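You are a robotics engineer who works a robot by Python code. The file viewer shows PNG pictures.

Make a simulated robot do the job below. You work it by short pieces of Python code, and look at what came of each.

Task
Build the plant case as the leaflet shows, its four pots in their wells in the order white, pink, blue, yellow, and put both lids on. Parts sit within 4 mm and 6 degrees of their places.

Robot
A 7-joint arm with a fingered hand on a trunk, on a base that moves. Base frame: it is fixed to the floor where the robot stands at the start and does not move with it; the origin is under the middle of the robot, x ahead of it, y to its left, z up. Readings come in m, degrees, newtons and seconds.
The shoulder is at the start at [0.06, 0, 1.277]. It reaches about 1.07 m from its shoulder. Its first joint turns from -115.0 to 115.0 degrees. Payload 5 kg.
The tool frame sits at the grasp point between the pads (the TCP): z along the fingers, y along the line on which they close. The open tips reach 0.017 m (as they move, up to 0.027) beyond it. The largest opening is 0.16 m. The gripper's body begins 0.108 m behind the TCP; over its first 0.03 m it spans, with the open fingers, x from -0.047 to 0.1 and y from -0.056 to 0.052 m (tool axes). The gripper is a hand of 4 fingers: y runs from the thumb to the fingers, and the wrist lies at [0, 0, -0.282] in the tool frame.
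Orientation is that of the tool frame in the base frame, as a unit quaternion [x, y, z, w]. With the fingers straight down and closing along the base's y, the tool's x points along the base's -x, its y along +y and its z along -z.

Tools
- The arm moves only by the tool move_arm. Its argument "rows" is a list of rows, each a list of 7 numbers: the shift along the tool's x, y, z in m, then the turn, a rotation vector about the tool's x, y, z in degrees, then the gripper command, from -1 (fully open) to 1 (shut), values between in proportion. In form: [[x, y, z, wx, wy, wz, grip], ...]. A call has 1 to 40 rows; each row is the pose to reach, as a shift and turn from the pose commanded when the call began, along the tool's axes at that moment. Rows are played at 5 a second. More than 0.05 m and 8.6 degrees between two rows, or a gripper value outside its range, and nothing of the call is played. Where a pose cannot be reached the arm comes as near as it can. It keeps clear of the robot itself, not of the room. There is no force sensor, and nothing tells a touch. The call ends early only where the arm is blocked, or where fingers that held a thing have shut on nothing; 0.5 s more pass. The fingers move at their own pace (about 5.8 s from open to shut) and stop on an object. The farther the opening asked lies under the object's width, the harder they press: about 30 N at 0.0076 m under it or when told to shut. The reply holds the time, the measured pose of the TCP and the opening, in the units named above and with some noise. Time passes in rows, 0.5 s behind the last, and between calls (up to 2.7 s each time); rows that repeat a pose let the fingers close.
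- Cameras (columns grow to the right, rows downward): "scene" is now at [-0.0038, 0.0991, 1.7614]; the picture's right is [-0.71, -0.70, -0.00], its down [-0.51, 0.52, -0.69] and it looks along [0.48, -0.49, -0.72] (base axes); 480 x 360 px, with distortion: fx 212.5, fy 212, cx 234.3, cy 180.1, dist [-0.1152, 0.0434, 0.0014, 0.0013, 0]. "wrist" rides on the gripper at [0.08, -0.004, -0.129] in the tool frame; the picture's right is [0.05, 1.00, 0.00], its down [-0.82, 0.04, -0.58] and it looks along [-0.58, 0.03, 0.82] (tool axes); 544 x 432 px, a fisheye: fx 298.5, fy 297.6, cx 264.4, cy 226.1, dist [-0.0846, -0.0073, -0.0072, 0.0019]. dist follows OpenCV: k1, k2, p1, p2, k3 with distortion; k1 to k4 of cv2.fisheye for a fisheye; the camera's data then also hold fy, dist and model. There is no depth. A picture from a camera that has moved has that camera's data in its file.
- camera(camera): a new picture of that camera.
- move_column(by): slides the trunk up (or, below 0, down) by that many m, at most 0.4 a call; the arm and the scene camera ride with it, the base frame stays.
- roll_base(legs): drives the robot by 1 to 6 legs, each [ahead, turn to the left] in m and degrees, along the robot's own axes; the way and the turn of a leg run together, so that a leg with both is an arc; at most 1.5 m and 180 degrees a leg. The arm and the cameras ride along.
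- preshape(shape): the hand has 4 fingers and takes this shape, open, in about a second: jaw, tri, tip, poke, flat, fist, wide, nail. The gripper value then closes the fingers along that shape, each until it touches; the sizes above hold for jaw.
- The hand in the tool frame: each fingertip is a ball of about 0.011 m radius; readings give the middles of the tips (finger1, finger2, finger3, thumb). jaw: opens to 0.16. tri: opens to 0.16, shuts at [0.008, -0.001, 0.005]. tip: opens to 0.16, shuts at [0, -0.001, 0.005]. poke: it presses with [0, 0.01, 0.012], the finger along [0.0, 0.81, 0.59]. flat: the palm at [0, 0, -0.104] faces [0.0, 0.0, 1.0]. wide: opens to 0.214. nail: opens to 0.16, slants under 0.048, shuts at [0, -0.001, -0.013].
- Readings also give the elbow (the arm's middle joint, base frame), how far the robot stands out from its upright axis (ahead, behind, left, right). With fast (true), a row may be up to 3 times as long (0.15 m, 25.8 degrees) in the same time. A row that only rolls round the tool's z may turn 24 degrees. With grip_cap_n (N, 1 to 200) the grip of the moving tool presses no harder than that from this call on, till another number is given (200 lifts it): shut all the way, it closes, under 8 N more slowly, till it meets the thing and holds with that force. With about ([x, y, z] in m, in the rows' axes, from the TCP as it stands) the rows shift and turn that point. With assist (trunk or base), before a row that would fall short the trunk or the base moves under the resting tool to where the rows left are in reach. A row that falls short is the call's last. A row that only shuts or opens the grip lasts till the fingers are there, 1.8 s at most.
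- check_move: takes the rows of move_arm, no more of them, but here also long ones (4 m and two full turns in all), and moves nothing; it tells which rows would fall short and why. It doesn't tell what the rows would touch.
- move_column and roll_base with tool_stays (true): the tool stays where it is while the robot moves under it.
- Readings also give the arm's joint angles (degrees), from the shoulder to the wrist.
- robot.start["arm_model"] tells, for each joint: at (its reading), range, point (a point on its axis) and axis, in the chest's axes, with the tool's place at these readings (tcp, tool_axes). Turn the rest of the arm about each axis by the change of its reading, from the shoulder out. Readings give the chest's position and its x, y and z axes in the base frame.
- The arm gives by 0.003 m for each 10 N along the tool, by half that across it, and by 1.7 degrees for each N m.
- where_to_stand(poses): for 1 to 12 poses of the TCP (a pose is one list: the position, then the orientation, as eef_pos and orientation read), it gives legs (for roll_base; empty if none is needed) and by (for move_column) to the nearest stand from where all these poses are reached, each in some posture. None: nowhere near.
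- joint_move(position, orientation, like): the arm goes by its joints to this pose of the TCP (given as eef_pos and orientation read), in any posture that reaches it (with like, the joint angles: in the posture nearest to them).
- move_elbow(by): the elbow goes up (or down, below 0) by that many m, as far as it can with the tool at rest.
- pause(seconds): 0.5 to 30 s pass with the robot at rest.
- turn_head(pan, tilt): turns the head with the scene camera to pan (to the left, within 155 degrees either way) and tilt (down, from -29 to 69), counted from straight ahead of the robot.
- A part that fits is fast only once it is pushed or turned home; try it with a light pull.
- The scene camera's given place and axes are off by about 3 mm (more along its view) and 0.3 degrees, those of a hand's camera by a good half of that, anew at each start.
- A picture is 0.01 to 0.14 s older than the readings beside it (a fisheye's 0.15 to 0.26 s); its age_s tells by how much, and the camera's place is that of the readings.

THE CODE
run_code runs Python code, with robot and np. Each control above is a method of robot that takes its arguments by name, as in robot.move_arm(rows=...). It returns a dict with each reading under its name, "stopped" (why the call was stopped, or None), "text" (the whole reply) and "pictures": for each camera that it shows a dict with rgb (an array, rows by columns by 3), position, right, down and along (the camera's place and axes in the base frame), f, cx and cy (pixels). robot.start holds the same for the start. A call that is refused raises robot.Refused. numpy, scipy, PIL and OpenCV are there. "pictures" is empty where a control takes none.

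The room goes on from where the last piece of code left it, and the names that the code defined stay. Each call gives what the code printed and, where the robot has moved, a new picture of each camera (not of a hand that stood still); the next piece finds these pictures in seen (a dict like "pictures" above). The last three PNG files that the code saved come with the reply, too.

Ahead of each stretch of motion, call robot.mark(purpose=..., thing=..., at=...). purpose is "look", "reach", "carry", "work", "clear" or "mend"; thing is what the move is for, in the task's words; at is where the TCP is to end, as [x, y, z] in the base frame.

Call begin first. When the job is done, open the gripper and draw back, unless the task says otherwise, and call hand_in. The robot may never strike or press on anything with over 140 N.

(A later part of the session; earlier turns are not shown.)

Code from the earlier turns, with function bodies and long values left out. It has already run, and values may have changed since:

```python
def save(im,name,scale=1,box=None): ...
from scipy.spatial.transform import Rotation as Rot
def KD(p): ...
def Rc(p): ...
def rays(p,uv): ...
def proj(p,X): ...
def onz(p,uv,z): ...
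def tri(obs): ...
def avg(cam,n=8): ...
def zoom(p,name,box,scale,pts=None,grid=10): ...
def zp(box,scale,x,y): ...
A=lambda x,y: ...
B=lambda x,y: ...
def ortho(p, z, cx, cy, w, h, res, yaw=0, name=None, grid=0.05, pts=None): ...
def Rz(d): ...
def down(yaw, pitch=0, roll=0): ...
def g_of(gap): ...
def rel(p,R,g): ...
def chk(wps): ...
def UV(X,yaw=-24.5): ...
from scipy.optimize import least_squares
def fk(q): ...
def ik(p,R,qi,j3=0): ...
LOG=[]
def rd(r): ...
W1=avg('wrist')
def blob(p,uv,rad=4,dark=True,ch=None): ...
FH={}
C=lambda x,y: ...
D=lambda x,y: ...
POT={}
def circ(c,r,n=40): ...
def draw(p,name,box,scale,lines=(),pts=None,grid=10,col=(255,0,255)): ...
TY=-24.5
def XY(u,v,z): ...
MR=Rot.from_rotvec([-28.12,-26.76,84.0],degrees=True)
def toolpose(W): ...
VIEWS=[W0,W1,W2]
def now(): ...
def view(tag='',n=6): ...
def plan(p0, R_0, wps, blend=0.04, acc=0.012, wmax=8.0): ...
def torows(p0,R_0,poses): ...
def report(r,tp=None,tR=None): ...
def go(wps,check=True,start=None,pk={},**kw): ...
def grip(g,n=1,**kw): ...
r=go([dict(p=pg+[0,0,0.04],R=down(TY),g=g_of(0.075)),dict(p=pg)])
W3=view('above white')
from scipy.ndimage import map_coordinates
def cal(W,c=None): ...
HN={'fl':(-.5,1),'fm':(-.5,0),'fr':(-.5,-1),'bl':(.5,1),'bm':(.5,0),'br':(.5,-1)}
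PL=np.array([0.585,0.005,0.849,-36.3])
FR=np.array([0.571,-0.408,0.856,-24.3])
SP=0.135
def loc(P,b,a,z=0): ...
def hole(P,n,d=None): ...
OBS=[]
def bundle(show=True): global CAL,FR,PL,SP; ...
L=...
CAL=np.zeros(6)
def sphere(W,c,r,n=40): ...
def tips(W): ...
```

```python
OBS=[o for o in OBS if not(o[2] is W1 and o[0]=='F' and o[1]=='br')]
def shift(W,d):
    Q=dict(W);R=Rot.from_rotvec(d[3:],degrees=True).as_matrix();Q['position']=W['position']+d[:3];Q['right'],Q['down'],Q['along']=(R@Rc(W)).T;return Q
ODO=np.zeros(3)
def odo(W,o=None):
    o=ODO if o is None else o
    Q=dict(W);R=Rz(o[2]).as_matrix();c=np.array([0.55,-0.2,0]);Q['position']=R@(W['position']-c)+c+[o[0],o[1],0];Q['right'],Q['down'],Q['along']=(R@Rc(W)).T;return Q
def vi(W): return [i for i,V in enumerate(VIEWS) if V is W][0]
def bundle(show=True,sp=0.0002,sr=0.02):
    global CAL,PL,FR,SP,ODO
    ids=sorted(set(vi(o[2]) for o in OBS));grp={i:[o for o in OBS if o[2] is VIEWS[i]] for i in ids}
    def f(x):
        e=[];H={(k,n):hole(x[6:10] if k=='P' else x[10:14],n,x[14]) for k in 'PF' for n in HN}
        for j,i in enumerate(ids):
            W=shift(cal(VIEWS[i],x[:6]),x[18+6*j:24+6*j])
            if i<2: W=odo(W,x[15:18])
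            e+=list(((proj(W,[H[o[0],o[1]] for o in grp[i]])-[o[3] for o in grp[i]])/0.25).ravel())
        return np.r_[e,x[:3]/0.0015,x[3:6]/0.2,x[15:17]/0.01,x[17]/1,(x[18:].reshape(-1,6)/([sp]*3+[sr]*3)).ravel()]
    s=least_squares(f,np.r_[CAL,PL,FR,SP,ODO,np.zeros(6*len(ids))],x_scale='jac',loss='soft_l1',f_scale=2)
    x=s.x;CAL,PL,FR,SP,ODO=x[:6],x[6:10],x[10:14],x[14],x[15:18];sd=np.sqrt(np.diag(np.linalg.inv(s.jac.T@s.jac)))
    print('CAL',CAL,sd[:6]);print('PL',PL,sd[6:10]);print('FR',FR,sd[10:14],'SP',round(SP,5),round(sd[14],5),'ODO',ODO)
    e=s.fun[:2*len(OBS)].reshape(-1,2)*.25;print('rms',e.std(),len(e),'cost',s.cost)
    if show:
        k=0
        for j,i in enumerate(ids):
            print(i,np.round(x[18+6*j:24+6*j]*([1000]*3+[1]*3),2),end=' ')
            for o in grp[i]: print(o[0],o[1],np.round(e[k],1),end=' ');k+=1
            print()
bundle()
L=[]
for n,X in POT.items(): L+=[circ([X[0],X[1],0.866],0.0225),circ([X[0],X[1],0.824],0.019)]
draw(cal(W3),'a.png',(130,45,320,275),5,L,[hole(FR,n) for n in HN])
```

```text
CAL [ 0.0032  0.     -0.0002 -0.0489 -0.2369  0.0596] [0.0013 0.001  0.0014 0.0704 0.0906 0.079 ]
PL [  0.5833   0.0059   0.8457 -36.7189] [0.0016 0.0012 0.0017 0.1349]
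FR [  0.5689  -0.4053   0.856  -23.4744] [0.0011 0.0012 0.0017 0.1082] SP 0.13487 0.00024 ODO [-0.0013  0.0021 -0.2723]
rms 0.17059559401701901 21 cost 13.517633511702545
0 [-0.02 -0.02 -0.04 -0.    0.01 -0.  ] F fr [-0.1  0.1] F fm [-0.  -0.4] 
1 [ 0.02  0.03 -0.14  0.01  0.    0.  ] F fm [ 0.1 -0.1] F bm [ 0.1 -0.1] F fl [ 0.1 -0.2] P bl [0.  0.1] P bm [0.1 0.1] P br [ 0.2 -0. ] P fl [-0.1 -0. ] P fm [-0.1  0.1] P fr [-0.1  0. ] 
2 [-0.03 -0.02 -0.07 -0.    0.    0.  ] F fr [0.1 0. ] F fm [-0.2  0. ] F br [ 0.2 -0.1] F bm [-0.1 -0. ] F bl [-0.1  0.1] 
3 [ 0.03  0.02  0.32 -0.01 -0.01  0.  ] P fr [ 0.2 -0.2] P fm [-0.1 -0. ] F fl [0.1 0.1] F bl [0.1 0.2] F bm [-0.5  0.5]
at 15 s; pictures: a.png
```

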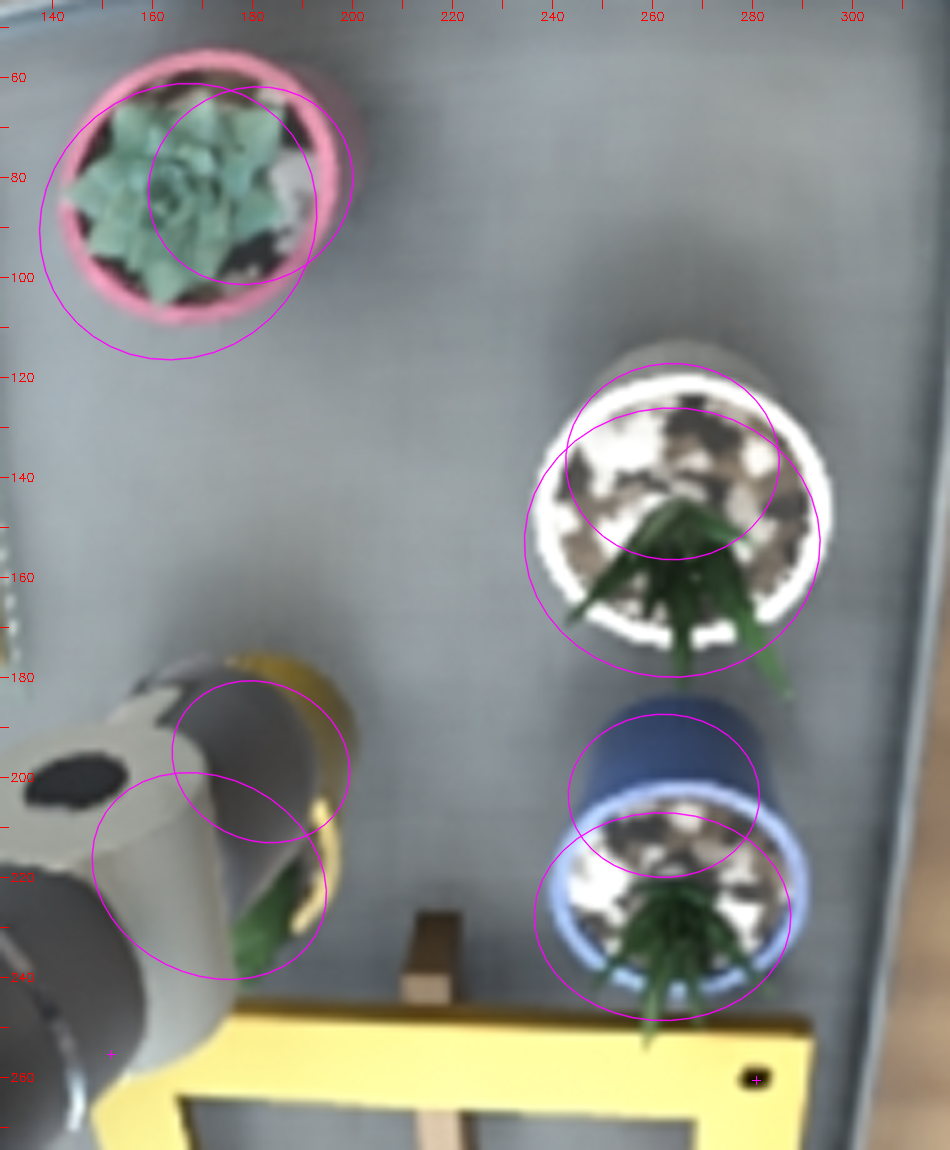

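```python
import inspect
TIPC=[(np.array([0,0.03,0.006]),np.array([-0.5,0.2]),0.6)]
def tipres(c):
    p,R=toolpose(W3);Q=cal(W3,c);return np.concatenate([(proj(Q,p+R.apply(t))[0]-proj(W3,p+R.apply(t))[0]-d)/s for t,d,s in TIPC])
def bundle(show=True,sp=0.0003,sr=0.03):
    global CAL,PL,FR,SP,ODO
    ids=sorted(set(vi(o[2]) for o in OBS));grp={i:[o for o in OBS if o[2] is VIEWS[i]] for i in ids}
    def f(x):
        e=[];H={(k,n):hole(x[6:10] if k=='P' else x[10:14],n,x[14]) for k in 'PF' for n in HN}
        for j,i in enumerate(ids):
            W=shift(cal(VIEWS[i],x[:6]),x[18+6*j:24+6*j])
            if i<2: W=odo(W,x[15:18])
            e+=list(((proj(W,[H[o[0],o[1]] for o in grp[i]])-[o[3] for o in grp[i]])/0.25).ravel())
        return np.r_[e,tipres(x[:6]),x[:3]/0.0015,x[3:6]/0.2,x[15:17]/0.01,x[17]/1,(x[18:].reshape(-1,6)/([sp]*3+[sr]*3)).ravel()]
    s=least_squares(f,np.r_[CAL,PL,FR,SP,ODO,np.zeros(6*len(ids))],x_scale='jac',loss='soft_l1',f_scale=2)
    x=s.x;CAL,PL,FR,SP,ODO=x[:6],x[6:10],x[10:14],x[14],x[15:18];sd=np.sqrt(np.diag(np.linalg.inv(s.jac.T@s.jac)))
    print('CAL',CAL,sd[:6]);print('PL',PL,sd[6:10]);print('FR',FR,sd[10:14],'SP',round(SP,5),round(sd[14],5),'ODO',ODO)
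    e=s.fun[:2*len(OBS)].reshape(-1,2)*.25;print('rms',e.std(),len(e),'cost',s.cost,'tip',tipres(CAL))
    if show:
        k=0
        for j,i in enumerate(ids):
            print(i,np.round(x[18+6*j:24+6*j]*([1000]*3+[1]*3),2),end=' ')
            for o in grp[i]: print(o[0],o[1],np.round(e[k],1),end=' ');k+=1
            print()
bundle()
def edges(W,uv,nrm,span=3,sign=0,ch=None):
    t=np.arange(-span,span+.01,.25);P=uv[:,None]+nrm[:,None]*t[None,:,None]
    im=W['rgbf'];prof=np.stack([map_coordinates(im[...,c],[P[...,1],P[...,0]],order=3,mode='nearest') for c in range(3)],-1)
    g=np.gradient(prof,axis=1)*4
    g=np.linalg.norm(g,axis=2) if sign==0 else sign*(g@np.array(ch if ch is not None else [.58,.58,.58]))
    k=g.argmax(1);ok=(k>0)&(k<len(t)-1);k=np.clip(k,1,len(t)-2);i=np.arange(len(k))
    a,b,c=g[i,k-1],g[i,k],g[i,k+1];o=t[k]+.25*.5*(a-c)/np.minimum(a-2*b+c,-1e-6)
    return uv+nrm*np.clip(o,-span,span)[:,None],b*ok
def circ_edges(W,c,r,span=3,thr=12,**kw):
    Q=cal(W);uv=proj(Q,circ(c,r,60));t=np.roll(uv,-1,0)-np.roll(uv,1,0);n=np.c_[t[:,1],-t[:,0]];n/=np.linalg.norm(n,axis=1)[:,None]
    if ((uv-uv.mean(0))*n).sum()<0: n=-n
    e,s=edges(W,uv,n,span,**kw);return e[s>thr]
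def fitcirc(Ws,c,r,free='xyr',spans=(4,2,1.5),**kw):
    x=np.r_[c,r].astype(float);ix=['xyzr'.index(k) for k in free]
    for span in spans:
        E=[circ_edges(W,x[:3],x[3],span,**kw) for W in Ws]
        def f(y):
            z=x.copy();z[ix]=y;return np.concatenate([np.linalg.norm(onz(cal(W),e,z[2])[:,:2]-z[:2],axis=1)-z[3] for W,e in zip(Ws,E)])*1000
        s=least_squares(f,x[ix],loss='cauchy',f_scale=.3,x_scale=.001);x[ix]=s.x
    return x,(len(s.fun),round(float(np.median(abs(s.fun))),2))
L=[]
for n,uv in [('white',(266,146.7)),('blue',(265.3,222.3)),('pink',(169.6,82))]:
    x,i=fitcirc([W3],onz(cal(W3),uv,0.866)[0],0.0228,spans=(2,1.5));print(n,x,i);POT[n]=x[:3];L.append(circ(x[:3],x[3]));L.append(circ([x[0],x[1],0.824],0.019))
draw(cal(W3),'a.png',(130,45,320,275),5,L)
```

```text
CAL [ 0.0014  0.0002 -0.0008 -0.035  -0.1882  0.1392] [0.0007 0.0005 0.0009 0.0747 0.0915 0.0772]
PL [  0.5853   0.0052   0.8461 -36.8315] [0.0012 0.0007 0.0013 0.1215]
FR [  0.5701  -0.4066   0.8563 -23.5841] [0.0009 0.0007 0.0014 0.1044] SP 0.13506 0.00024 ODO [-0.0008  0.0019 -0.3085]
rms 0.1674181366338387 21 cost 12.696610537591198 tip [-0.1991  0.3379]
0 [-0.07 -0.03 -0.11 -0.01  0.02  0.  ] F fr [-0.1  0.1] F fm [ 0.1 -0.4] 
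1 [ 0.07  0.03 -0.21  0.02 -0.    0.  ] F fm [ 0.1 -0. ] F bm [ 0.1 -0. ] F fl [ 0.1 -0.2] P bl [0.  0.1] P bm [0.1 0.1] P br [ 0.2 -0. ] P fl [-0.1 -0. ] P fm [-0.1  0.1] P fr [-0.1  0. ] 
2 [ 0.07  0.01 -0.12  0.   -0.    0.  ] F fr [ 0.1 -0. ] F fm [-0.1  0. ] F br [ 0.2 -0.1] F bm [-0.1  0. ] F bl [-0.1  0.1] 
3 [-0.07 -0.01  0.61 -0.02 -0.02 -0.  ] P fr [ 0.2 -0.2] P fm [-0.2  0. ] F fl [ 0.1 -0. ] F bl [0.1 0.2] F bm [-0.6  0.4] 
white [ 0.4435 -0.2248  0.866   0.0225] (58, 0.11)
blue [ 0.508  -0.2508  0.866   0.0224] (55, 0.11)
pink [ 0.3641 -0.2705  0.866   0.0222] (59, 0.05)
at 15 s; pictures: a.png
```

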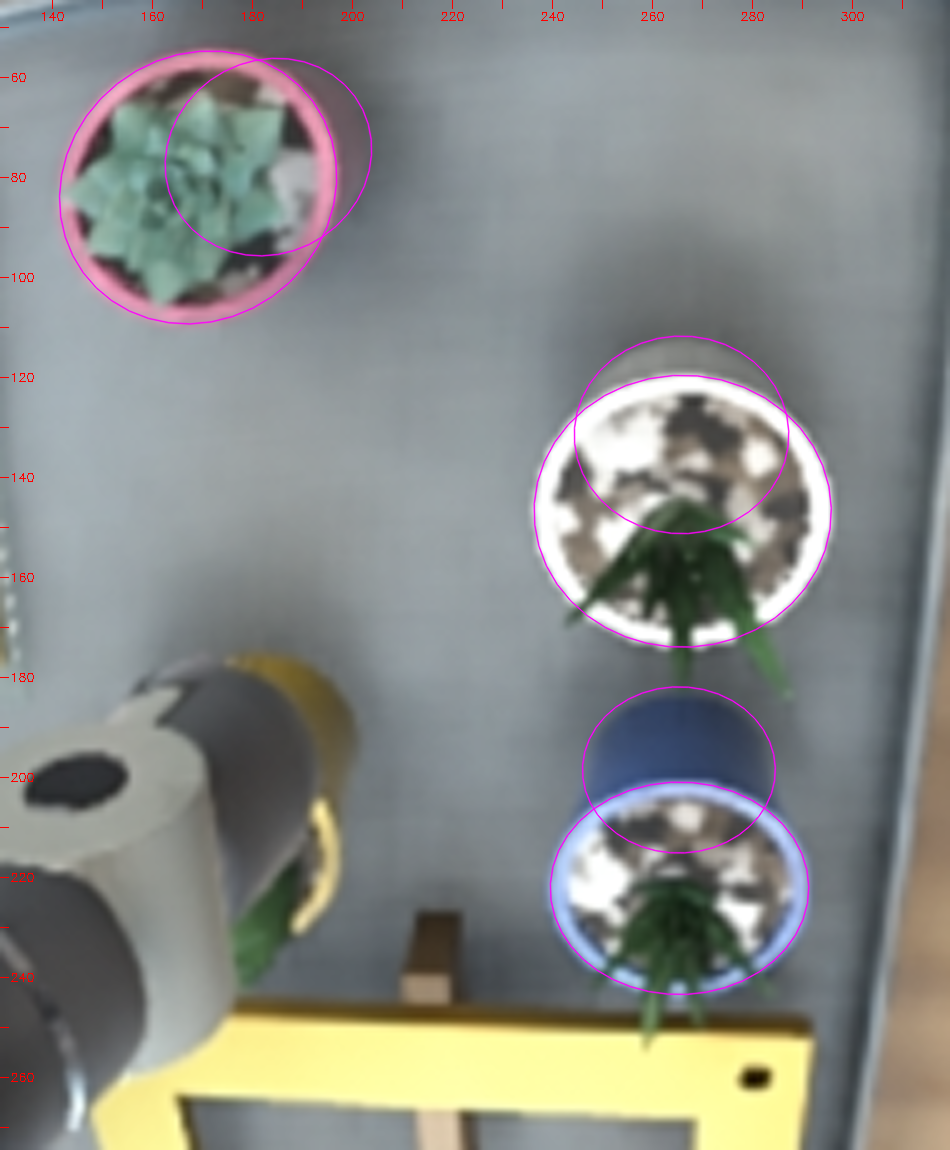

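```python
pg=np.r_[POT['white'][:2],0.861]+down(TY).apply([0,0.0,0])
robot.mark(purpose='reach',thing='white pot',at=list(pg))
r=go([dict(p=pg+[0,0,0.035],R=down(TY),g=g_of(0.058)),dict(p=pg,v=0.02)])
W4=view('at white')
x,i=fitcirc([W4],POT['white'],0.0224);print(x,i)
x,i=fitcirc([W3,W4],POT['white'],0.0224,'xyzr');print(x,i)
xb,i=fitcirc([W3,W4],POT['blue'],0.0224,'xyzr');print(xb,i)
xp,i=fitcirc([W3,W4],POT['pink'],0.0224,'xyzr');print(xp,i)
draw(cal(W4),'a.png',(60,40,400,380),3.5,[circ(y[:3],y[3]) for y in(x,xb,xp)],tips(W4))
```

```text
t 17.1 tcp [ 0.4443 -0.2257  0.8619] gap 0.0583 err mm [ 0.9 -0.9  0.9] deg [ 0.24 -0.22 -0.06] J [-32.3, 45.2, 6.8, 124.5, -28.4, 13.1, -50.5] chest z 1.2779 
[ 0.4435 -0.2254  0.866   0.0227] (52, 0.07)
[ 0.4431 -0.225   0.8668  0.0225] (111, 0.2)
[ 0.5048 -0.2503  0.8686  0.0208] (92, 0.28)
[ 0.3638 -0.2674  0.8708  0.0204] (93, 0.24)
at 17 s; pictures: scene, wrist, a.png
```

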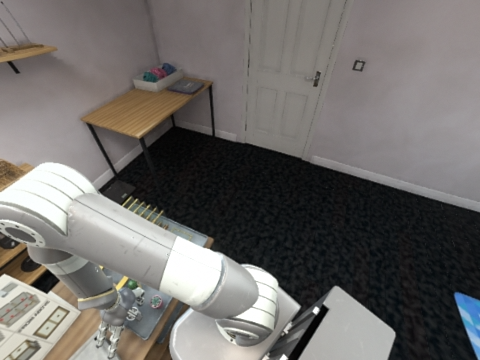

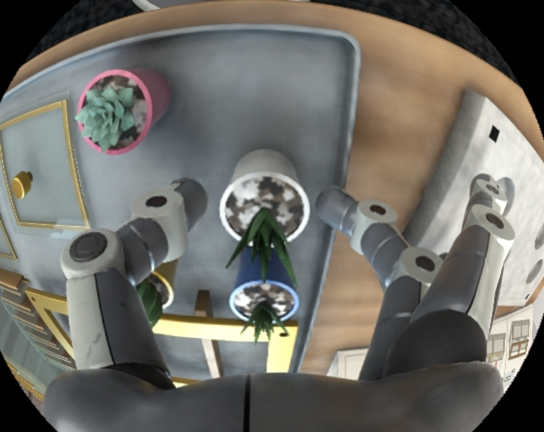

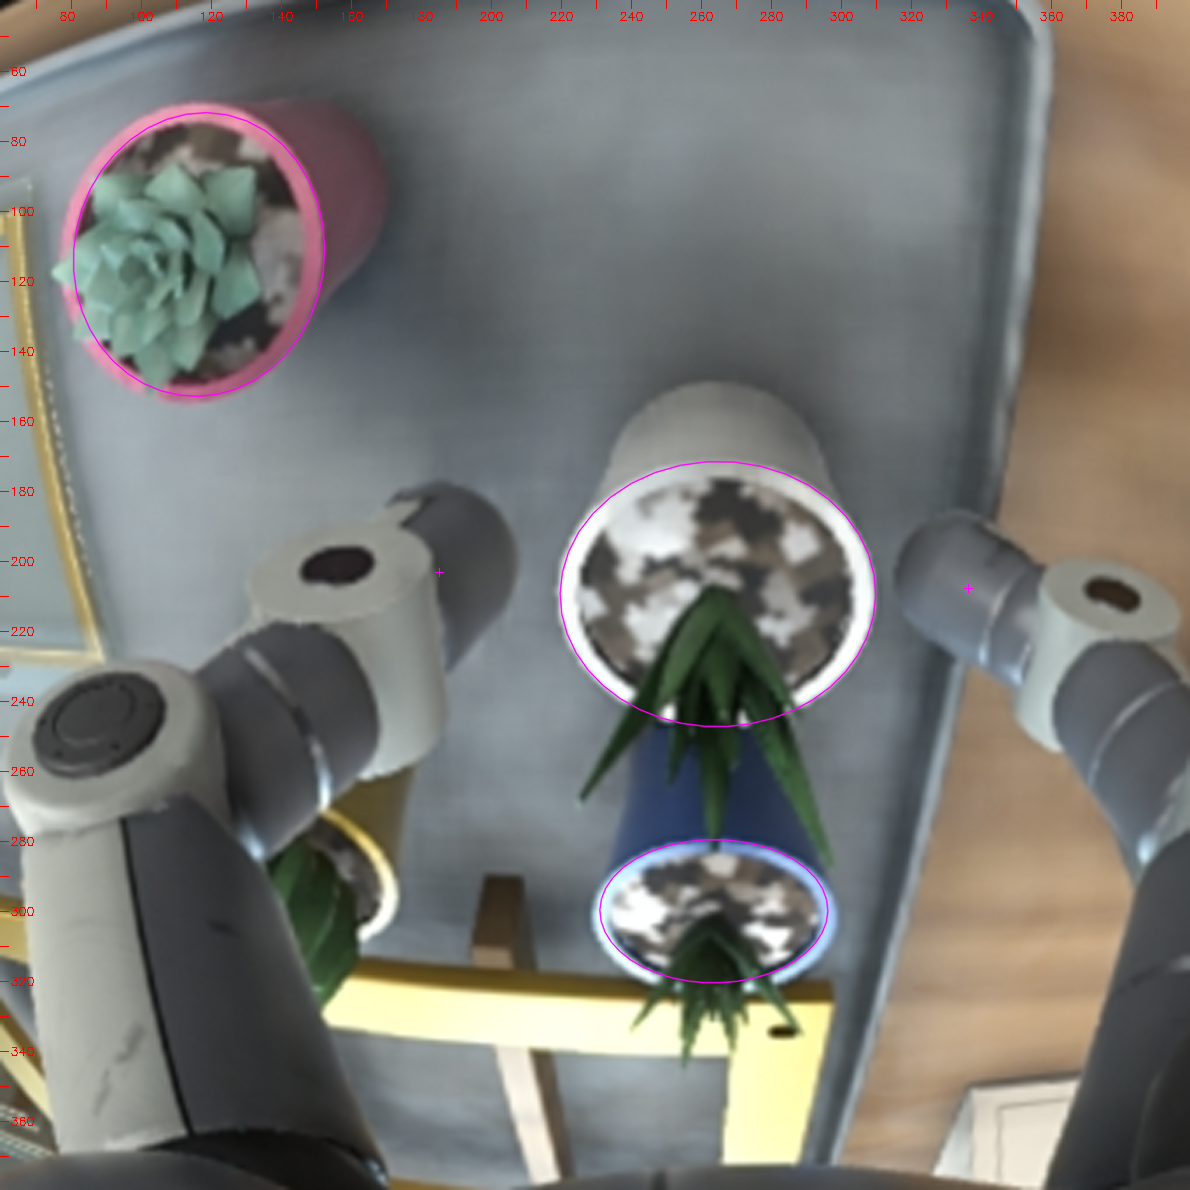

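```python
def toloc(P,X): return Rz(-P[3]).apply(np.array(X)-P[:3])
WELL={}
for n,uv in [('white',(294,108)),('pink',(272,66.5)),('blue',(197,81.5)),('yellow',(170.5,43))]:
    Wo=odo(W1);x,i=fitcirc([Wo],onz(cal(Wo),uv,PL[2])[0],0.0212,spans=(2,1.5),sign=1,thr=5);WELL[n]=toloc(PL,x[:3])[:2];print(n,WELL[n],x[3],i)
r=grip(1,grip_cap_n=12)
W5=view('white gripped')
if r['finger_gap']>0.035 and r['finger_gap']<0.047:
    p0,_=now();pw=loc(PL,*WELL['white']);ph=np.r_[pw[:2],0.905]
    robot.mark(purpose='carry',thing='white pot',at=[pw[0],pw[1],0.87])
    r=go([dict(p=p0+[0,0,0.07],R=down(TY)),dict(p=ph+[0,0,0.025],R=down(PL[3])),dict(p=ph)])
    W6=view('white hover')
```

```text
white [0.0245 0.0923] 0.02147316913652489 (60, 0.23)
pink [-0.025   0.0424] 0.021385145927832732 (60, 0.12)
blue [ 0.0246 -0.0426] 0.0216021803946298 (60, 0.12)
yellow [-0.0254 -0.0921] 0.0214464400689674 (60, 0.15)
t 18.8 tcp [ 0.4444 -0.2257  0.8619] gap 0.0371 J [-32.4, 45.2, 6.8, 124.5, -28.4, 13.1, -50.5] chest z 1.2779 
  tips [[0.0304, 0.1112, -0.004], [0.0002, 0.0285, 0.0063], [-0.0302, 0.1082, -0.0028], [-0.0008, -0.0338, 0.0036]]
t 22.3 tcp [0.6593 0.0668 0.9015] gap 0.0375 err mm [-1.   2.4 -3.5] deg [-0.45 -0.02  0.08] J [-60.3, 62.9, 10.0, 70.2, -27.5, 56.1, -38.3] chest z 1.2776
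at 22 s; pictures: scene, wrist
```

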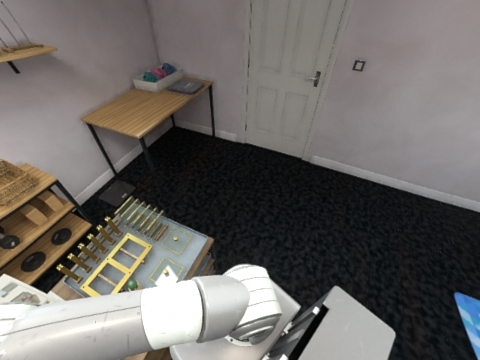

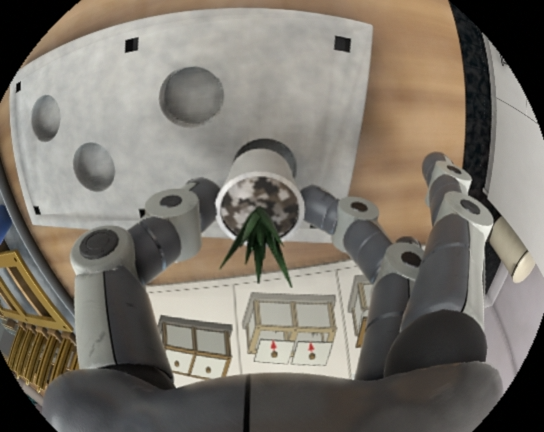

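```python
WELL={'white':(0.025,0.0925),'pink':(-0.025,0.0425),'blue':(0.025,-0.0425),'yellow':(-0.025,-0.0925)}
def sq(c,yaw,h,h2=None):
    h2=h if h2 is None else h2
    return np.array(c)+Rz(yaw).apply([[h,h2,0],[-h,h2,0],[-h,-h2,0],[h,-h2,0]])
def platelines(): return [sq(hole(PL,n),PL[3],0.0048) for n in HN]+[circ(loc(PL,*w),0.0215) for w in WELL.values()]
draw(cal(W6),'a.png',(10,10,390,280),4,platelines())
zoom(W6,'b.png',(100,20,370,140),6)
zoom(W5,'c.png',(150,130,380,290),5)
```

```text
at 22 s; pictures: a.png, b.png, c.png
```

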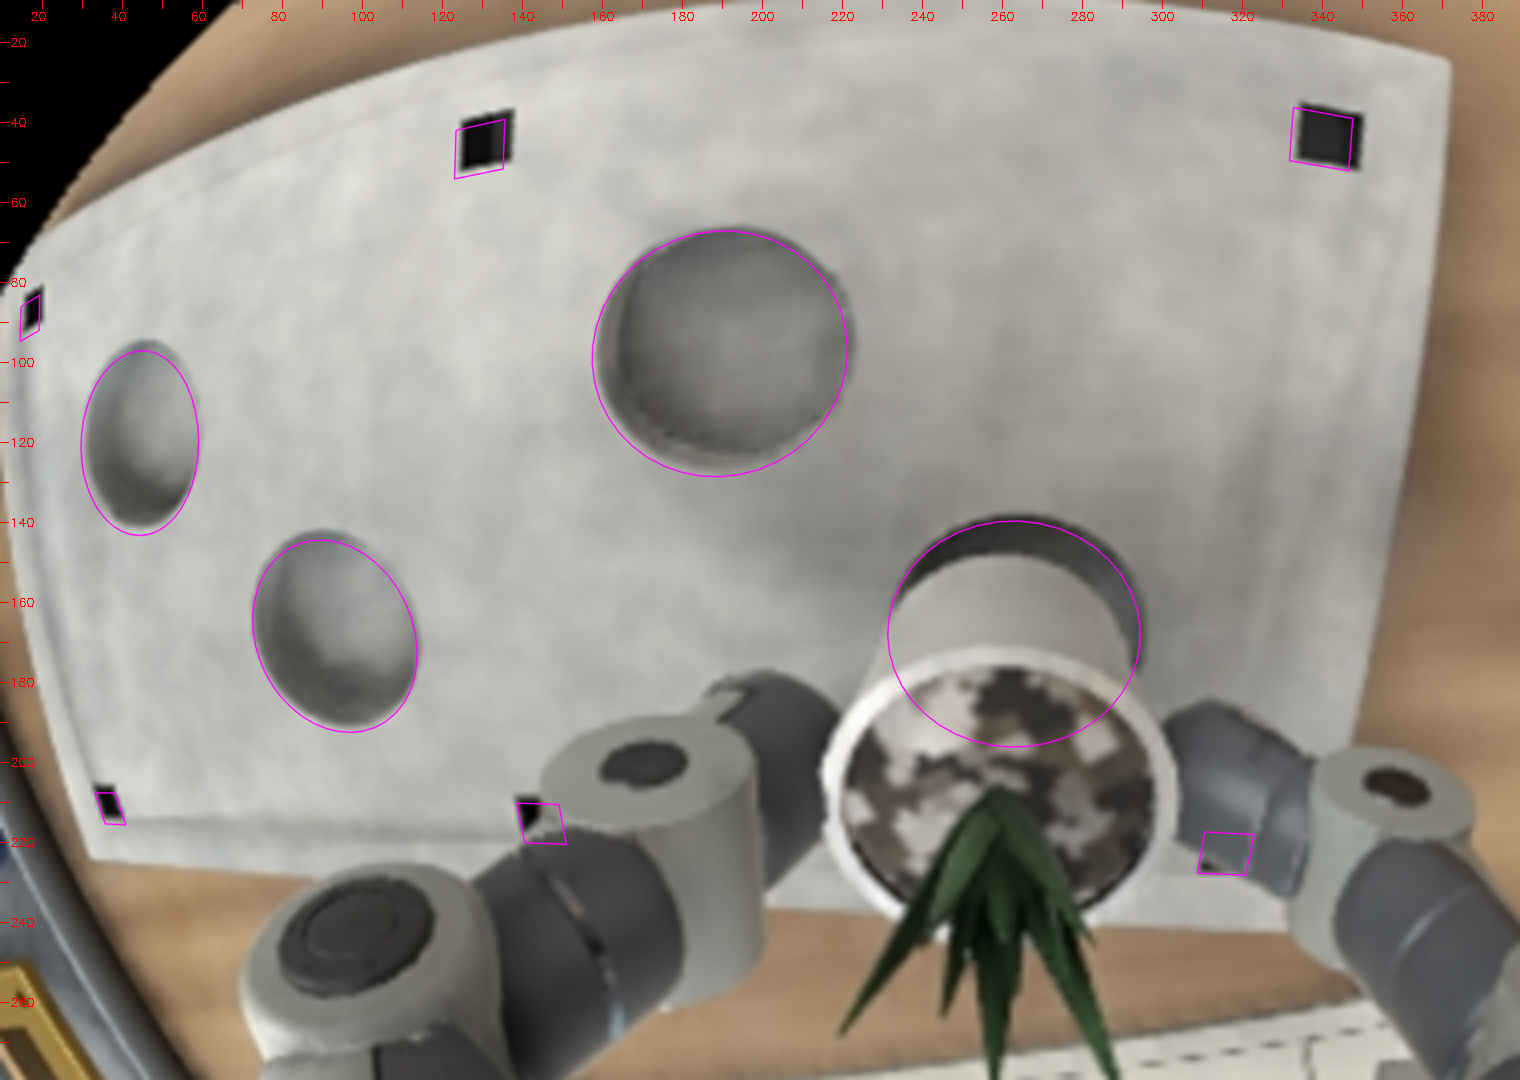

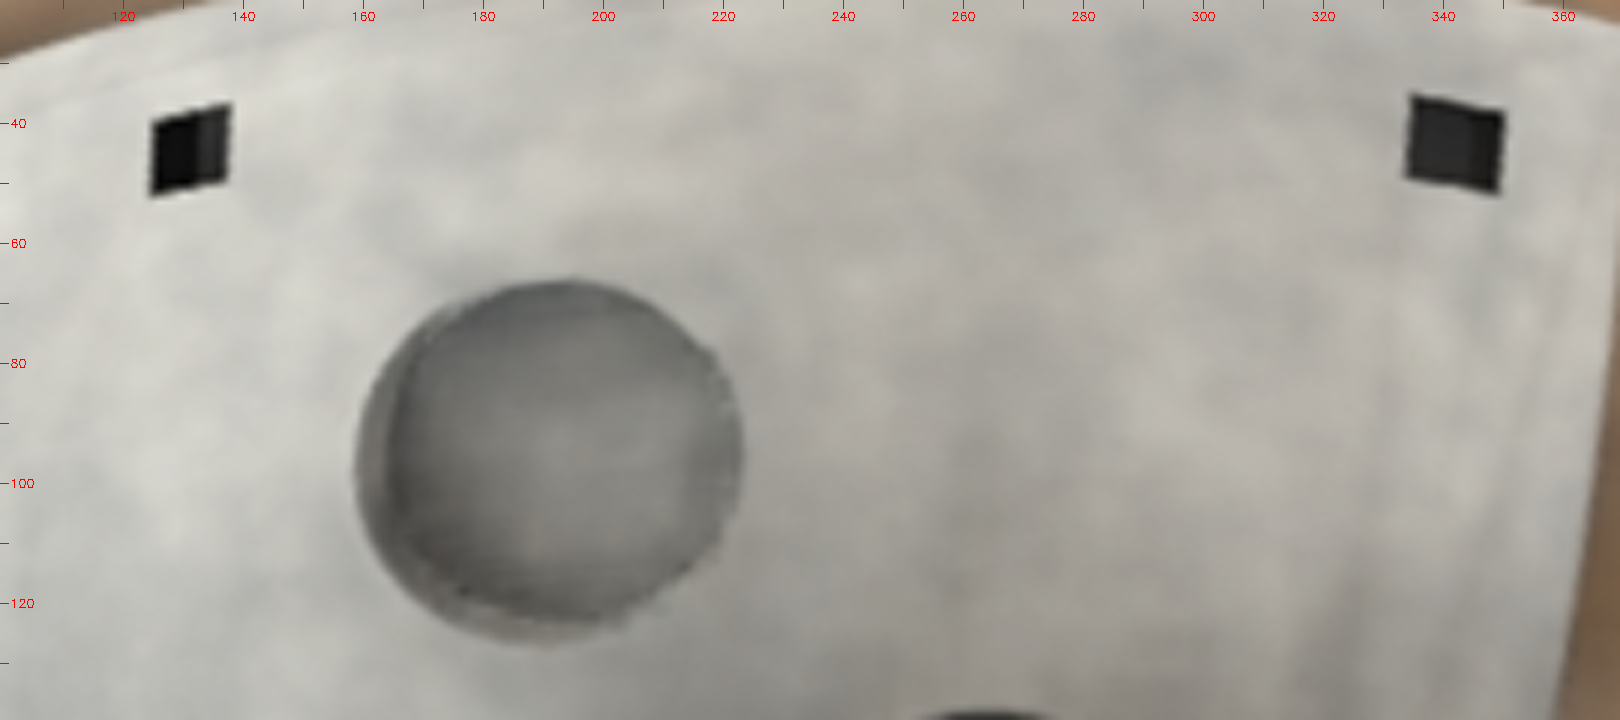

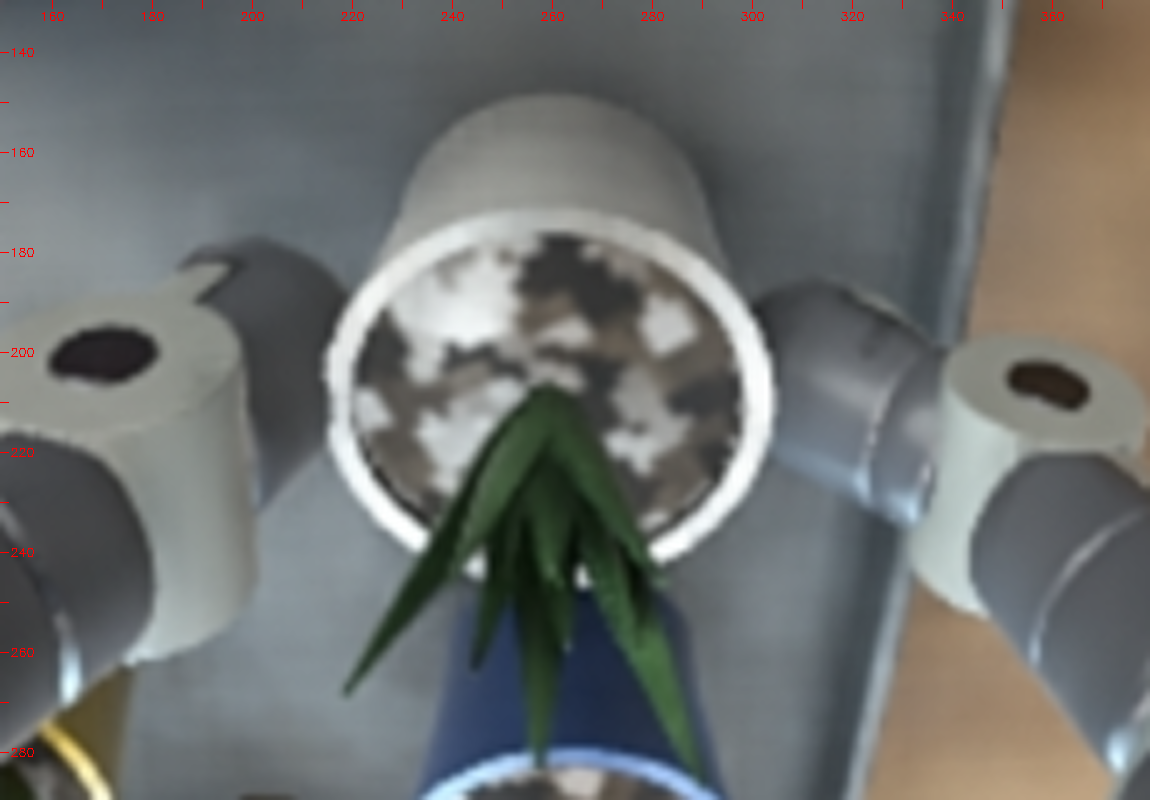

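```python
def line_edges(W,a,b,out,n=8,span=2.5,t0=.2,thr=10,**kw):
    Q=cal(W);t=np.linspace(t0,1-t0,n)[:,None];X=a+(b-a)*t;uv=proj(Q,X);d=proj(Q,X+(b-a)*1e-3)-uv;nr=np.c_[d[:,1],-d[:,0]];nr/=np.linalg.norm(nr,axis=1)[:,None]
    nr*=np.sign(((proj(Q,X+np.array(out)*1e-4)-uv)*nr).sum(1))[:,None]
    e,s=edges(W,uv,nr,span,**kw);return e[s>thr]
def fitsq(W,c,yaw,h=0.005,spans=(3,1.5)):
    c=np.array(c,float);Rm=Rz(yaw);hh=np.array([h,h])
    for span in spans:
        d=[]
        for ax in(0,1):
            for sg in(1,-1):
                o=np.zeros(3);o[ax]=sg;t=np.zeros(3);t[1-ax]=1
                e=line_edges(W,c+Rm.apply(o*hh[ax]-t*h),c+Rm.apply(o*hh[ax]+t*h),Rm.apply(o),span=span,t0=.3,sign=1,thr=20)
                if len(e)<4: return None,None
                d.append(np.median(Rm.inv().apply(onz(cal(W),e,c[2])-c)[:,ax]))
        c=c+Rm.apply([(d[0]+d[1])/2,(d[2]+d[3])/2,0]);hh=np.array([d[0]-d[1],d[2]-d[3]])/2
    return c,hh*2
def addplate(W,names):
    global OBS
    OBS=[o for o in OBS if not(o[2] is W and o[0]=='P')]
    Wx=odo(W) if vi(W)<2 else W
    for n in names:
        c,s=fitsq(Wx,hole(PL,n),PL[3])
        if c is None or abs(s-0.0102).max()>0.0012: print(vi(W),n,'rejected',s);continue
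        print(vi(W),n,np.round((c-hole(PL,n))*1000,1),np.round(s*1000,1));OBS.append(('P',n,W,proj(cal(Wx),c)[0]))
addplate(W6,['fl','fm','fr','br']);addplate(W4,['fr']);addplate(W3,['fr','fm']);addplate(W1,list(HN))
OBS.append(('F','fl',W4,blob(W4,(283,334),6)))
bundle()
x,i=fitcirc([W3,W4],POT['white'],0.0224,'xyzr',spans=(2,1.5));print(x,i)
for n in('blue','pink'):
    xb,i=fitcirc([W3,W4],np.r_[POT[n][:2],0.868],0.0224,'xyzr',spans=(3,2,1.5),sign=-1,ch=[1,-1,0] if n=='pink' else [0,0,1],thr=5);print(xb,i)
```

```text
6 fl [0.2 1.6 0. ] [10.2 10.2]
6 fm [-0.4  2.   0. ] [10.1 10.1]
6 fr [-0.5  2.8  0. ] [9.8 9.1]
6 br [-1.5  1.3  0. ] [9.9 9.2]
4 fr [0.5 2.3 0. ] [10.  10.1]
3 fr [-0.  -0.3  0. ] [9.7 9.7]
3 fm [-0.4  0.   0. ] [9.6 9.3]
1 fl [-0.  -0.1  0. ] [9.5 9.4]
1 fm [-0.1  0.1  0. ] [9.7 9.7]
1 fr [-0.1 -0.   0. ] [9.6 9.5]
1 bl [-0.  -0.1  0. ] [9.2 9.4]
1 bm [ 0.1 -0.5  0. ] [9.2 9.6]
1 br [-0.2 -0.6  0. ] [9.3 9.2]
CAL [ 0.0013  0.0002 -0.0011  0.0055 -0.1097  0.1017] [0.0006 0.0004 0.0008 0.0528 0.0704 0.0481]
PL [  0.5851   0.0063   0.8466 -36.9867] [0.0006 0.0005 0.0009 0.0626]
FR [  0.5697  -0.4061   0.8567 -23.6126] [0.0007 0.0005 0.001  0.0811] SP 0.13503 0.00015 ODO [-0.0005  0.0029 -0.3958]
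rms 0.19427348175243853 27 cost 26.93853877614729 tip [-0.3502  0.2392]
0 [ 0.04 -0.15  0.01 -0.01 -0.   -0.01] F fr [-0.2  0.3] F fm [-0.  -0.2] 
1 [-0.04  0.15 -0.09  0.02  0.   -0.01] F fm [0.1 0.1] F bm [0.1 0.1] F fl [-0.1 -0.1] P fl [0.  0.1] P fm [-0.1 -0. ] P fr [ 0.  -0.2] P bl [-0.1  0.2] P bm [ 0.1 -0.1] P br [ 0.2 -0.2] 
2 [ 0.12  0.06 -0.07  0.01 -0.01 -0.  ] F fr [ 0.1 -0.1] F fm [-0.1 -0. ] F br [ 0.2 -0.1] F bm [-0.1  0.1] F bl [-0.1  0.2] 
3 [-0.25  0.29  1.2   0.01 -0.01 -0.01] F fl [ 0.1 -0.2] F bl [-0.   0.2] F bm [-0.7  0.3] P fr [ 0.6 -0.3] P fm [-0.   0.2] 
4 [-0.13  0.12 -0.59  0.    0.01  0.01] P fr [-0.2 -0. ] F fl [ 0.1 -0.2] 
6 [ 0.26 -0.66  0.03 -0.02 -0.    0.03] P fl [-0.1 -0.1] P fm [0.  0.1] P fr [-0.2  0.3] P br [0.4 0. ] 
[ 0.4427 -0.2249  0.8675  0.0224] (112, 0.19)
[ 0.5049 -0.2499  0.8705  0.0221] (112, 0.23)
[ 0.3641 -0.2684  0.8723  0.0217] (85, 0.08)
at 22 s; pictures: none, as the robot has not moved
```

```python
for W in VIEWS[2:]:
    r_=W['r'];p,R=toolpose(W);a,b,_=fk(r_['joint angles']);Cc=Rot.from_matrix(np.array(r_['chest axes']).T);a=Cc.apply(a)+r_['chest position'];b=Cc*b
    print(vi(W),p,'eef-cam',np.round((r_['eef_pos']-p)*1000,1),np.round((Rot.from_quat(r_['orientation'])*R.inv()).as_rotvec(degrees=True),2),'fk-cam',np.round((a-p)*1000,1),np.round((b*R.inv()).as_rotvec(degrees=True),2),r_['chest position'],r_['chest axes'][2],r_['robot x, y, heading'])
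bundle(sp=0.0007,sr=0.07)
```

```text
2 [ 0.4427 -0.5133  1.1   ] eef-cam [ 1.3 -1.   1. ] [0.07 0.03 0.12] fk-cam [ 2.5 -1.1  0.7] [-0.02  0.06  0.06] [-0.0093, -0.1505, 1.2779] [-0.0002, 0.0002, 1.0] [-0.0118, -0.1475, -43.7]
3 [ 0.4465 -0.2274  0.9486] eef-cam [ 0.3 -1.2  1.7] [-0.21 -0.1   0.04] fk-cam [ 1.  -0.9  1.1] [-0.17  0.   -0.02] [-0.0089, -0.1504, 1.2779] [0.0002, 0.0002, 1.0] [-0.0119, -0.1475, -43.7]
4 [ 0.4443 -0.2257  0.8619] eef-cam [-0.  -1.7  0.4] [-0.18 -0.03 -0.04] fk-cam [ 1.9 -1.6  1.1] [-0.24  0.   -0.07] [-0.009, -0.1506, 1.2779] [0.0, 0.0001, 1.0] [-0.0118, -0.1475, -43.7]
5 [ 0.4444 -0.2257  0.8619] eef-cam [ 0.  -1.7  0.3] [-0.18 -0.13 -0.07] fk-cam [ 2.1 -0.9  1. ] [-0.21  0.02 -0.01] [-0.0088, -0.1506, 1.2779] [0.0002, 0.0001, 1.0] [-0.0119, -0.1475, -43.7]
6 [0.6593 0.0668 0.9015] eef-cam [-0.4 -2.2  0.4] [-0.06 -0.05  0.02] fk-cam [-0.3 -1.7  0.9] [ 0.01 -0.02 -0.09] [-0.0103, -0.1511, 1.2776] [0.0003, 0.0002, 1.0] [-0.0119, -0.1475, -43.7]
CAL [ 0.0008  0.0004 -0.0004  0.0344 -0.0807  0.131 ] [0.0007 0.0005 0.001  0.0725 0.0886 0.0793]
PL [  0.5856   0.006    0.8459 -36.9622] [0.001  0.0007 0.0012 0.0967]
FR [  0.5704  -0.4067   0.8556 -23.6478] [0.0009 0.0007 0.0013 0.1085] SP 0.1351 0.00023 ODO [-0.0004  0.0026 -0.3415]
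rms 0.12611086986004985 27 cost 13.805748892929707 tip [-0.093   0.1128]
0 [ 0.03 -0.21  0.03 -0.02 -0.   -0.01] F fr [-0.1  0.2] F fm [ 0.1 -0.2] 
1 [-0.04  0.22 -0.12  0.05 -0.01 -0.02] F fm [0.1 0.1] F bm [0.1 0.1] F fl [-0.  -0.1] P fl [0.  0.1] P fm [-0.1 -0. ] P fr [-0.1 -0.1] P bl [-0.1  0.2] P bm [ 0.  -0.1] P br [ 0.1 -0.2] 
2 [ 0.34  0.1  -0.37  0.01 -0.02 -0.01] F fr [ 0.1 -0.1] F fm [-0.1 -0. ] F br [ 0.2 -0. ] F bm [-0.1  0.1] F bl [-0.1  0.2] 
3 [-0.64  0.52  1.75 -0.02 -0.02 -0.06] F fl [ 0.1 -0.1] F bl [0. 0.] F bm [-0.4  0.2] P fr [ 0.3 -0.2] P fm [-0.2  0.1] 
4 [-0.1   0.01 -0.73 -0.    0.02  0.01] P fr [-0.1  0. ] F fl [ 0. -0.] 
6 [ 0.36 -0.68  0.01 -0.01  0.01  0.12] P fl [-0.  -0.1] P fm [0. 0.] P fr [-0.2  0.1] P br [ 0.3 -0. ]
at 22 s; pictures: none, as the robot has not moved
```

```python
W7=view('white hover rest');print(toolpose(W7)[0],toolpose(W6)[0],W6['age_s'],W7['age_s'],W3['age_s'])
addplate(W6,['fl','fm','fr','br']);addplate(W7,['fl','fm','fr','br'])
print(np.abs(W7['rgbf']-W6['rgbf']).mean())
```

```text
[0.6593 0.0668 0.9015] [0.6593 0.0668 0.9015] 0.229 0.229 0.255
6 fl [-0.2  0.6  0. ] [10.2 10.2]
6 fm [-0.5  0.9  0. ] [10.1 10.1]
6 fr [-0.5  1.4  0. ] [9.8 9.1]
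6 br [-1.1  0.5  0. ] [9.9 9.3]
7 fl [-0.2  0.6  0. ] [10.1 10.2]
7 fm [-0.5  0.9  0. ] [10.1 10.1]
7 fr [-0.5  1.4  0. ] [9.8 9.1]
7 br [-1.1  0.4  0. ] [9.9 9.3]
0.38195366
at 22 s; pictures: none, as the robot has not moved
```

```python
OBS=[o for o in OBS if o[2] is not W7]
def refine(W,extra=(),sp=0.0008,sr=0.08):
    ob=[(hole(PL if o[0]=='P' else FR,o[1]),o[3]) for o in OBS if o[2] is W]+list(extra);Q=cal(W)
    if not ob: return W
    s=least_squares(lambda d:np.r_[((proj(shift(Q,d),[o[0] for o in ob])-[o[1] for o in ob])/.2).ravel(),d/([sp]*3+[sr]*3)],np.zeros(6),x_scale=[.001]*3+[.1]*3)
    print('refine',np.round(s.x*([1000]*3+[1]*3),2),'res',np.round(s.fun[:-6]*.2,1));return shift(W,s.x)
V=refine(W6);tp,tR=toolpose(V)
x,i=fitcirc([V],tp+tR.apply([0.001,-0.002,-0.006]),0.0224,'xyz');print('rim',x,i,'in tool',tR.inv().apply(x[:3]-tp))
x5,i=fitcirc([W5],POT['white'],0.0224,'xyz',spans=(6,3,2,1.5));print('rim5',x5,i)
xw,i=fitcirc([V],loc(PL,*WELL['white']),0.0215,'xy',spans=(2,1.5),sign=1);print('well',xw,i,loc(PL,*WELL['white']))
L=[circ(x[:3],x[3]),circ(x[:3]-[0,0,0.044],0.0178),circ(loc(PL,*WELL['white']),0.0215),circ(loc(PL,*WELL['pink']),0.0215),circ(loc(PL,*WELL['pink'],-0.012),0.0215),circ(loc(PL,*WELL['blue'],-0.012),0.0215)]
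draw(cal(V),'a.png',(60,50,330,260),5,L)
```

```text
refine [ 0.4  -0.7  -0.01 -0.    0.03  0.13] res [-0.  -0.1  0.   0.  -0.2  0.1  0.2 -0. ]
rim [0.6571 0.0651 0.9064 0.0224] (44, 0.1) in tool [ 0.0014 -0.0025 -0.005 ]
rim5 [ 0.4421 -0.2274  0.8669  0.0224] (51, 0.08)
well [0.6611 0.065  0.8459 0.0215] (39, 0.13) [0.6612 0.0649 0.8459]
at 22 s; pictures: a.png
```

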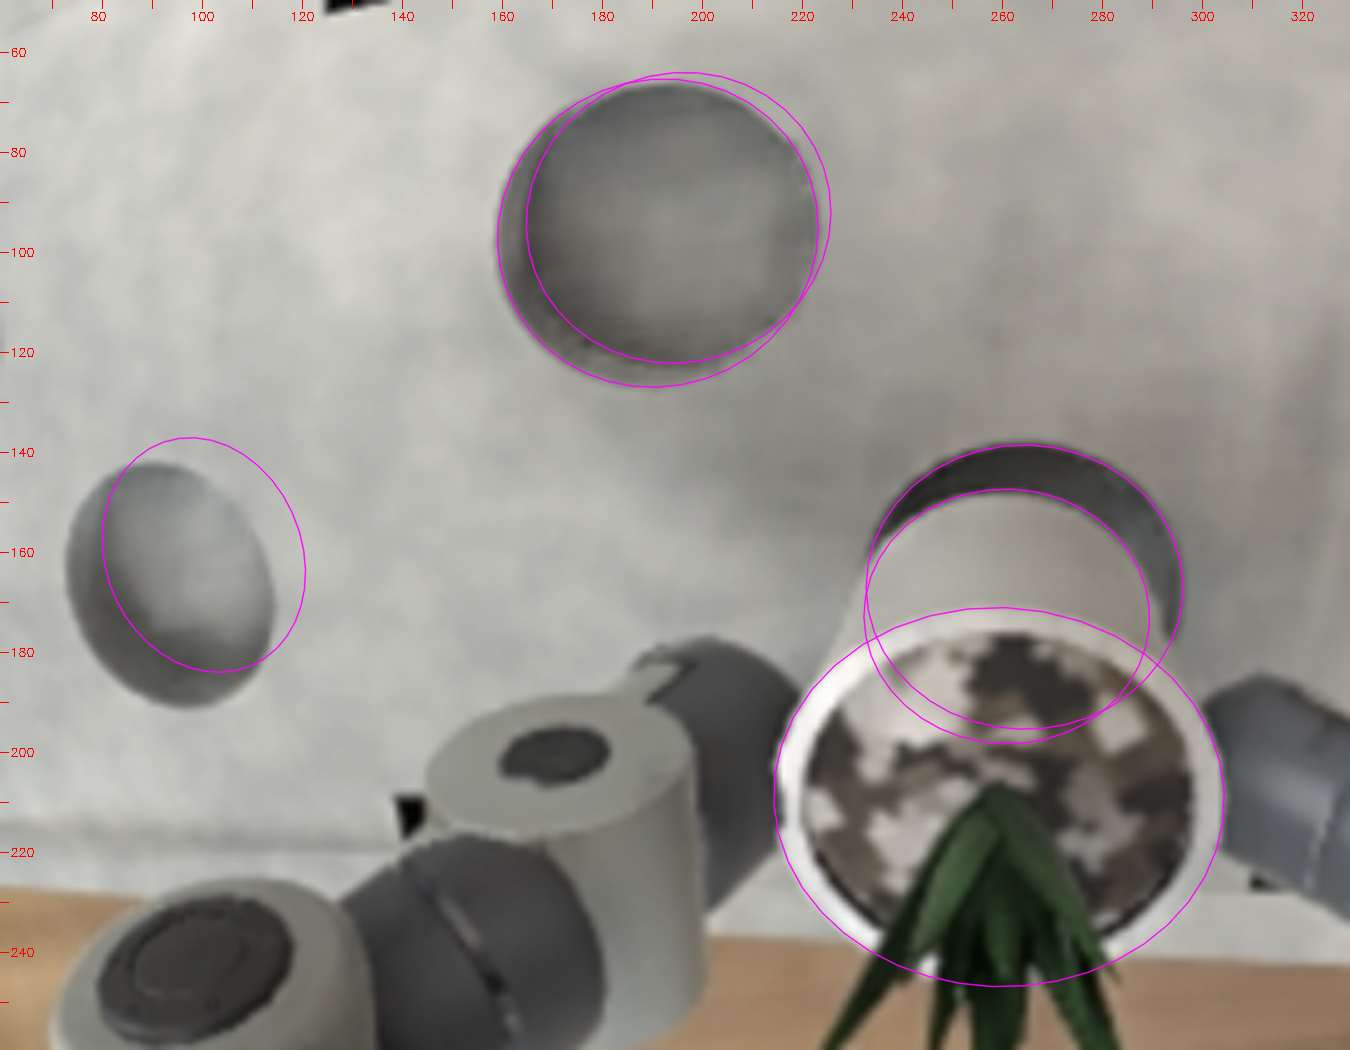

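```python
off=tR.inv().apply(x[:3]-tp);Rt=down(PL[3])
tgt=loc(PL,*WELL['white'],-0.012+0.042)-Rt.apply(off);print(tgt)
robot.mark(purpose='carry',thing='white pot',at=list(tgt))
r=go([dict(p=tgt+[0,0,0.02],R=Rt,v=0.008,b=0.004),dict(p=tgt,v=0.006)],start=(tp,tR))
W8=view('white set');addplate(W8,['fl','fm']);V=refine(W8);tp,tR=toolpose(V)
x,i=fitcirc([V],tp+tR.apply(off),0.0224,'xyz');print('rim',x,i,'in tool',tR.inv().apply(x[:3]-tp),'in plate',toloc(PL,x[:3]),tp-tgt)
draw(cal(V),'a.png',(150,100,380,280),5,[circ(x[:3],x[3]),circ(loc(PL,*WELL['white']),0.0215)])
```

```text
[0.6638 0.066  0.8709]
t 23.6 tcp [0.6636 0.0656 0.8732] gap 0.0376 err mm [-0.2 -0.5  2.3] deg [0.08 0.06 0.13] J [-60.0, 66.5, 10.1, 67.9, -27.2, 54.5, -38.3] chest z 1.2777 
8 fl [-0.5 -0.3  0. ] [10.1 10.2]
8 fm [ 0.5 -0.1  0. ] [10.  10.1]
refine [ 0.23  0.21  0.79 -0.01  0.   -0.12] res [-0.   0.2 -0.1 -0.2]
rim [0.6614 0.0643 0.8784 0.0224] (49, 0.11) in tool [ 0.0011 -0.0025 -0.0045] in plate [0.0254 0.0921 0.0325] [-0.0001 -0.0004  0.0031]
at 24 s; pictures: scene, wrist, a.png
```

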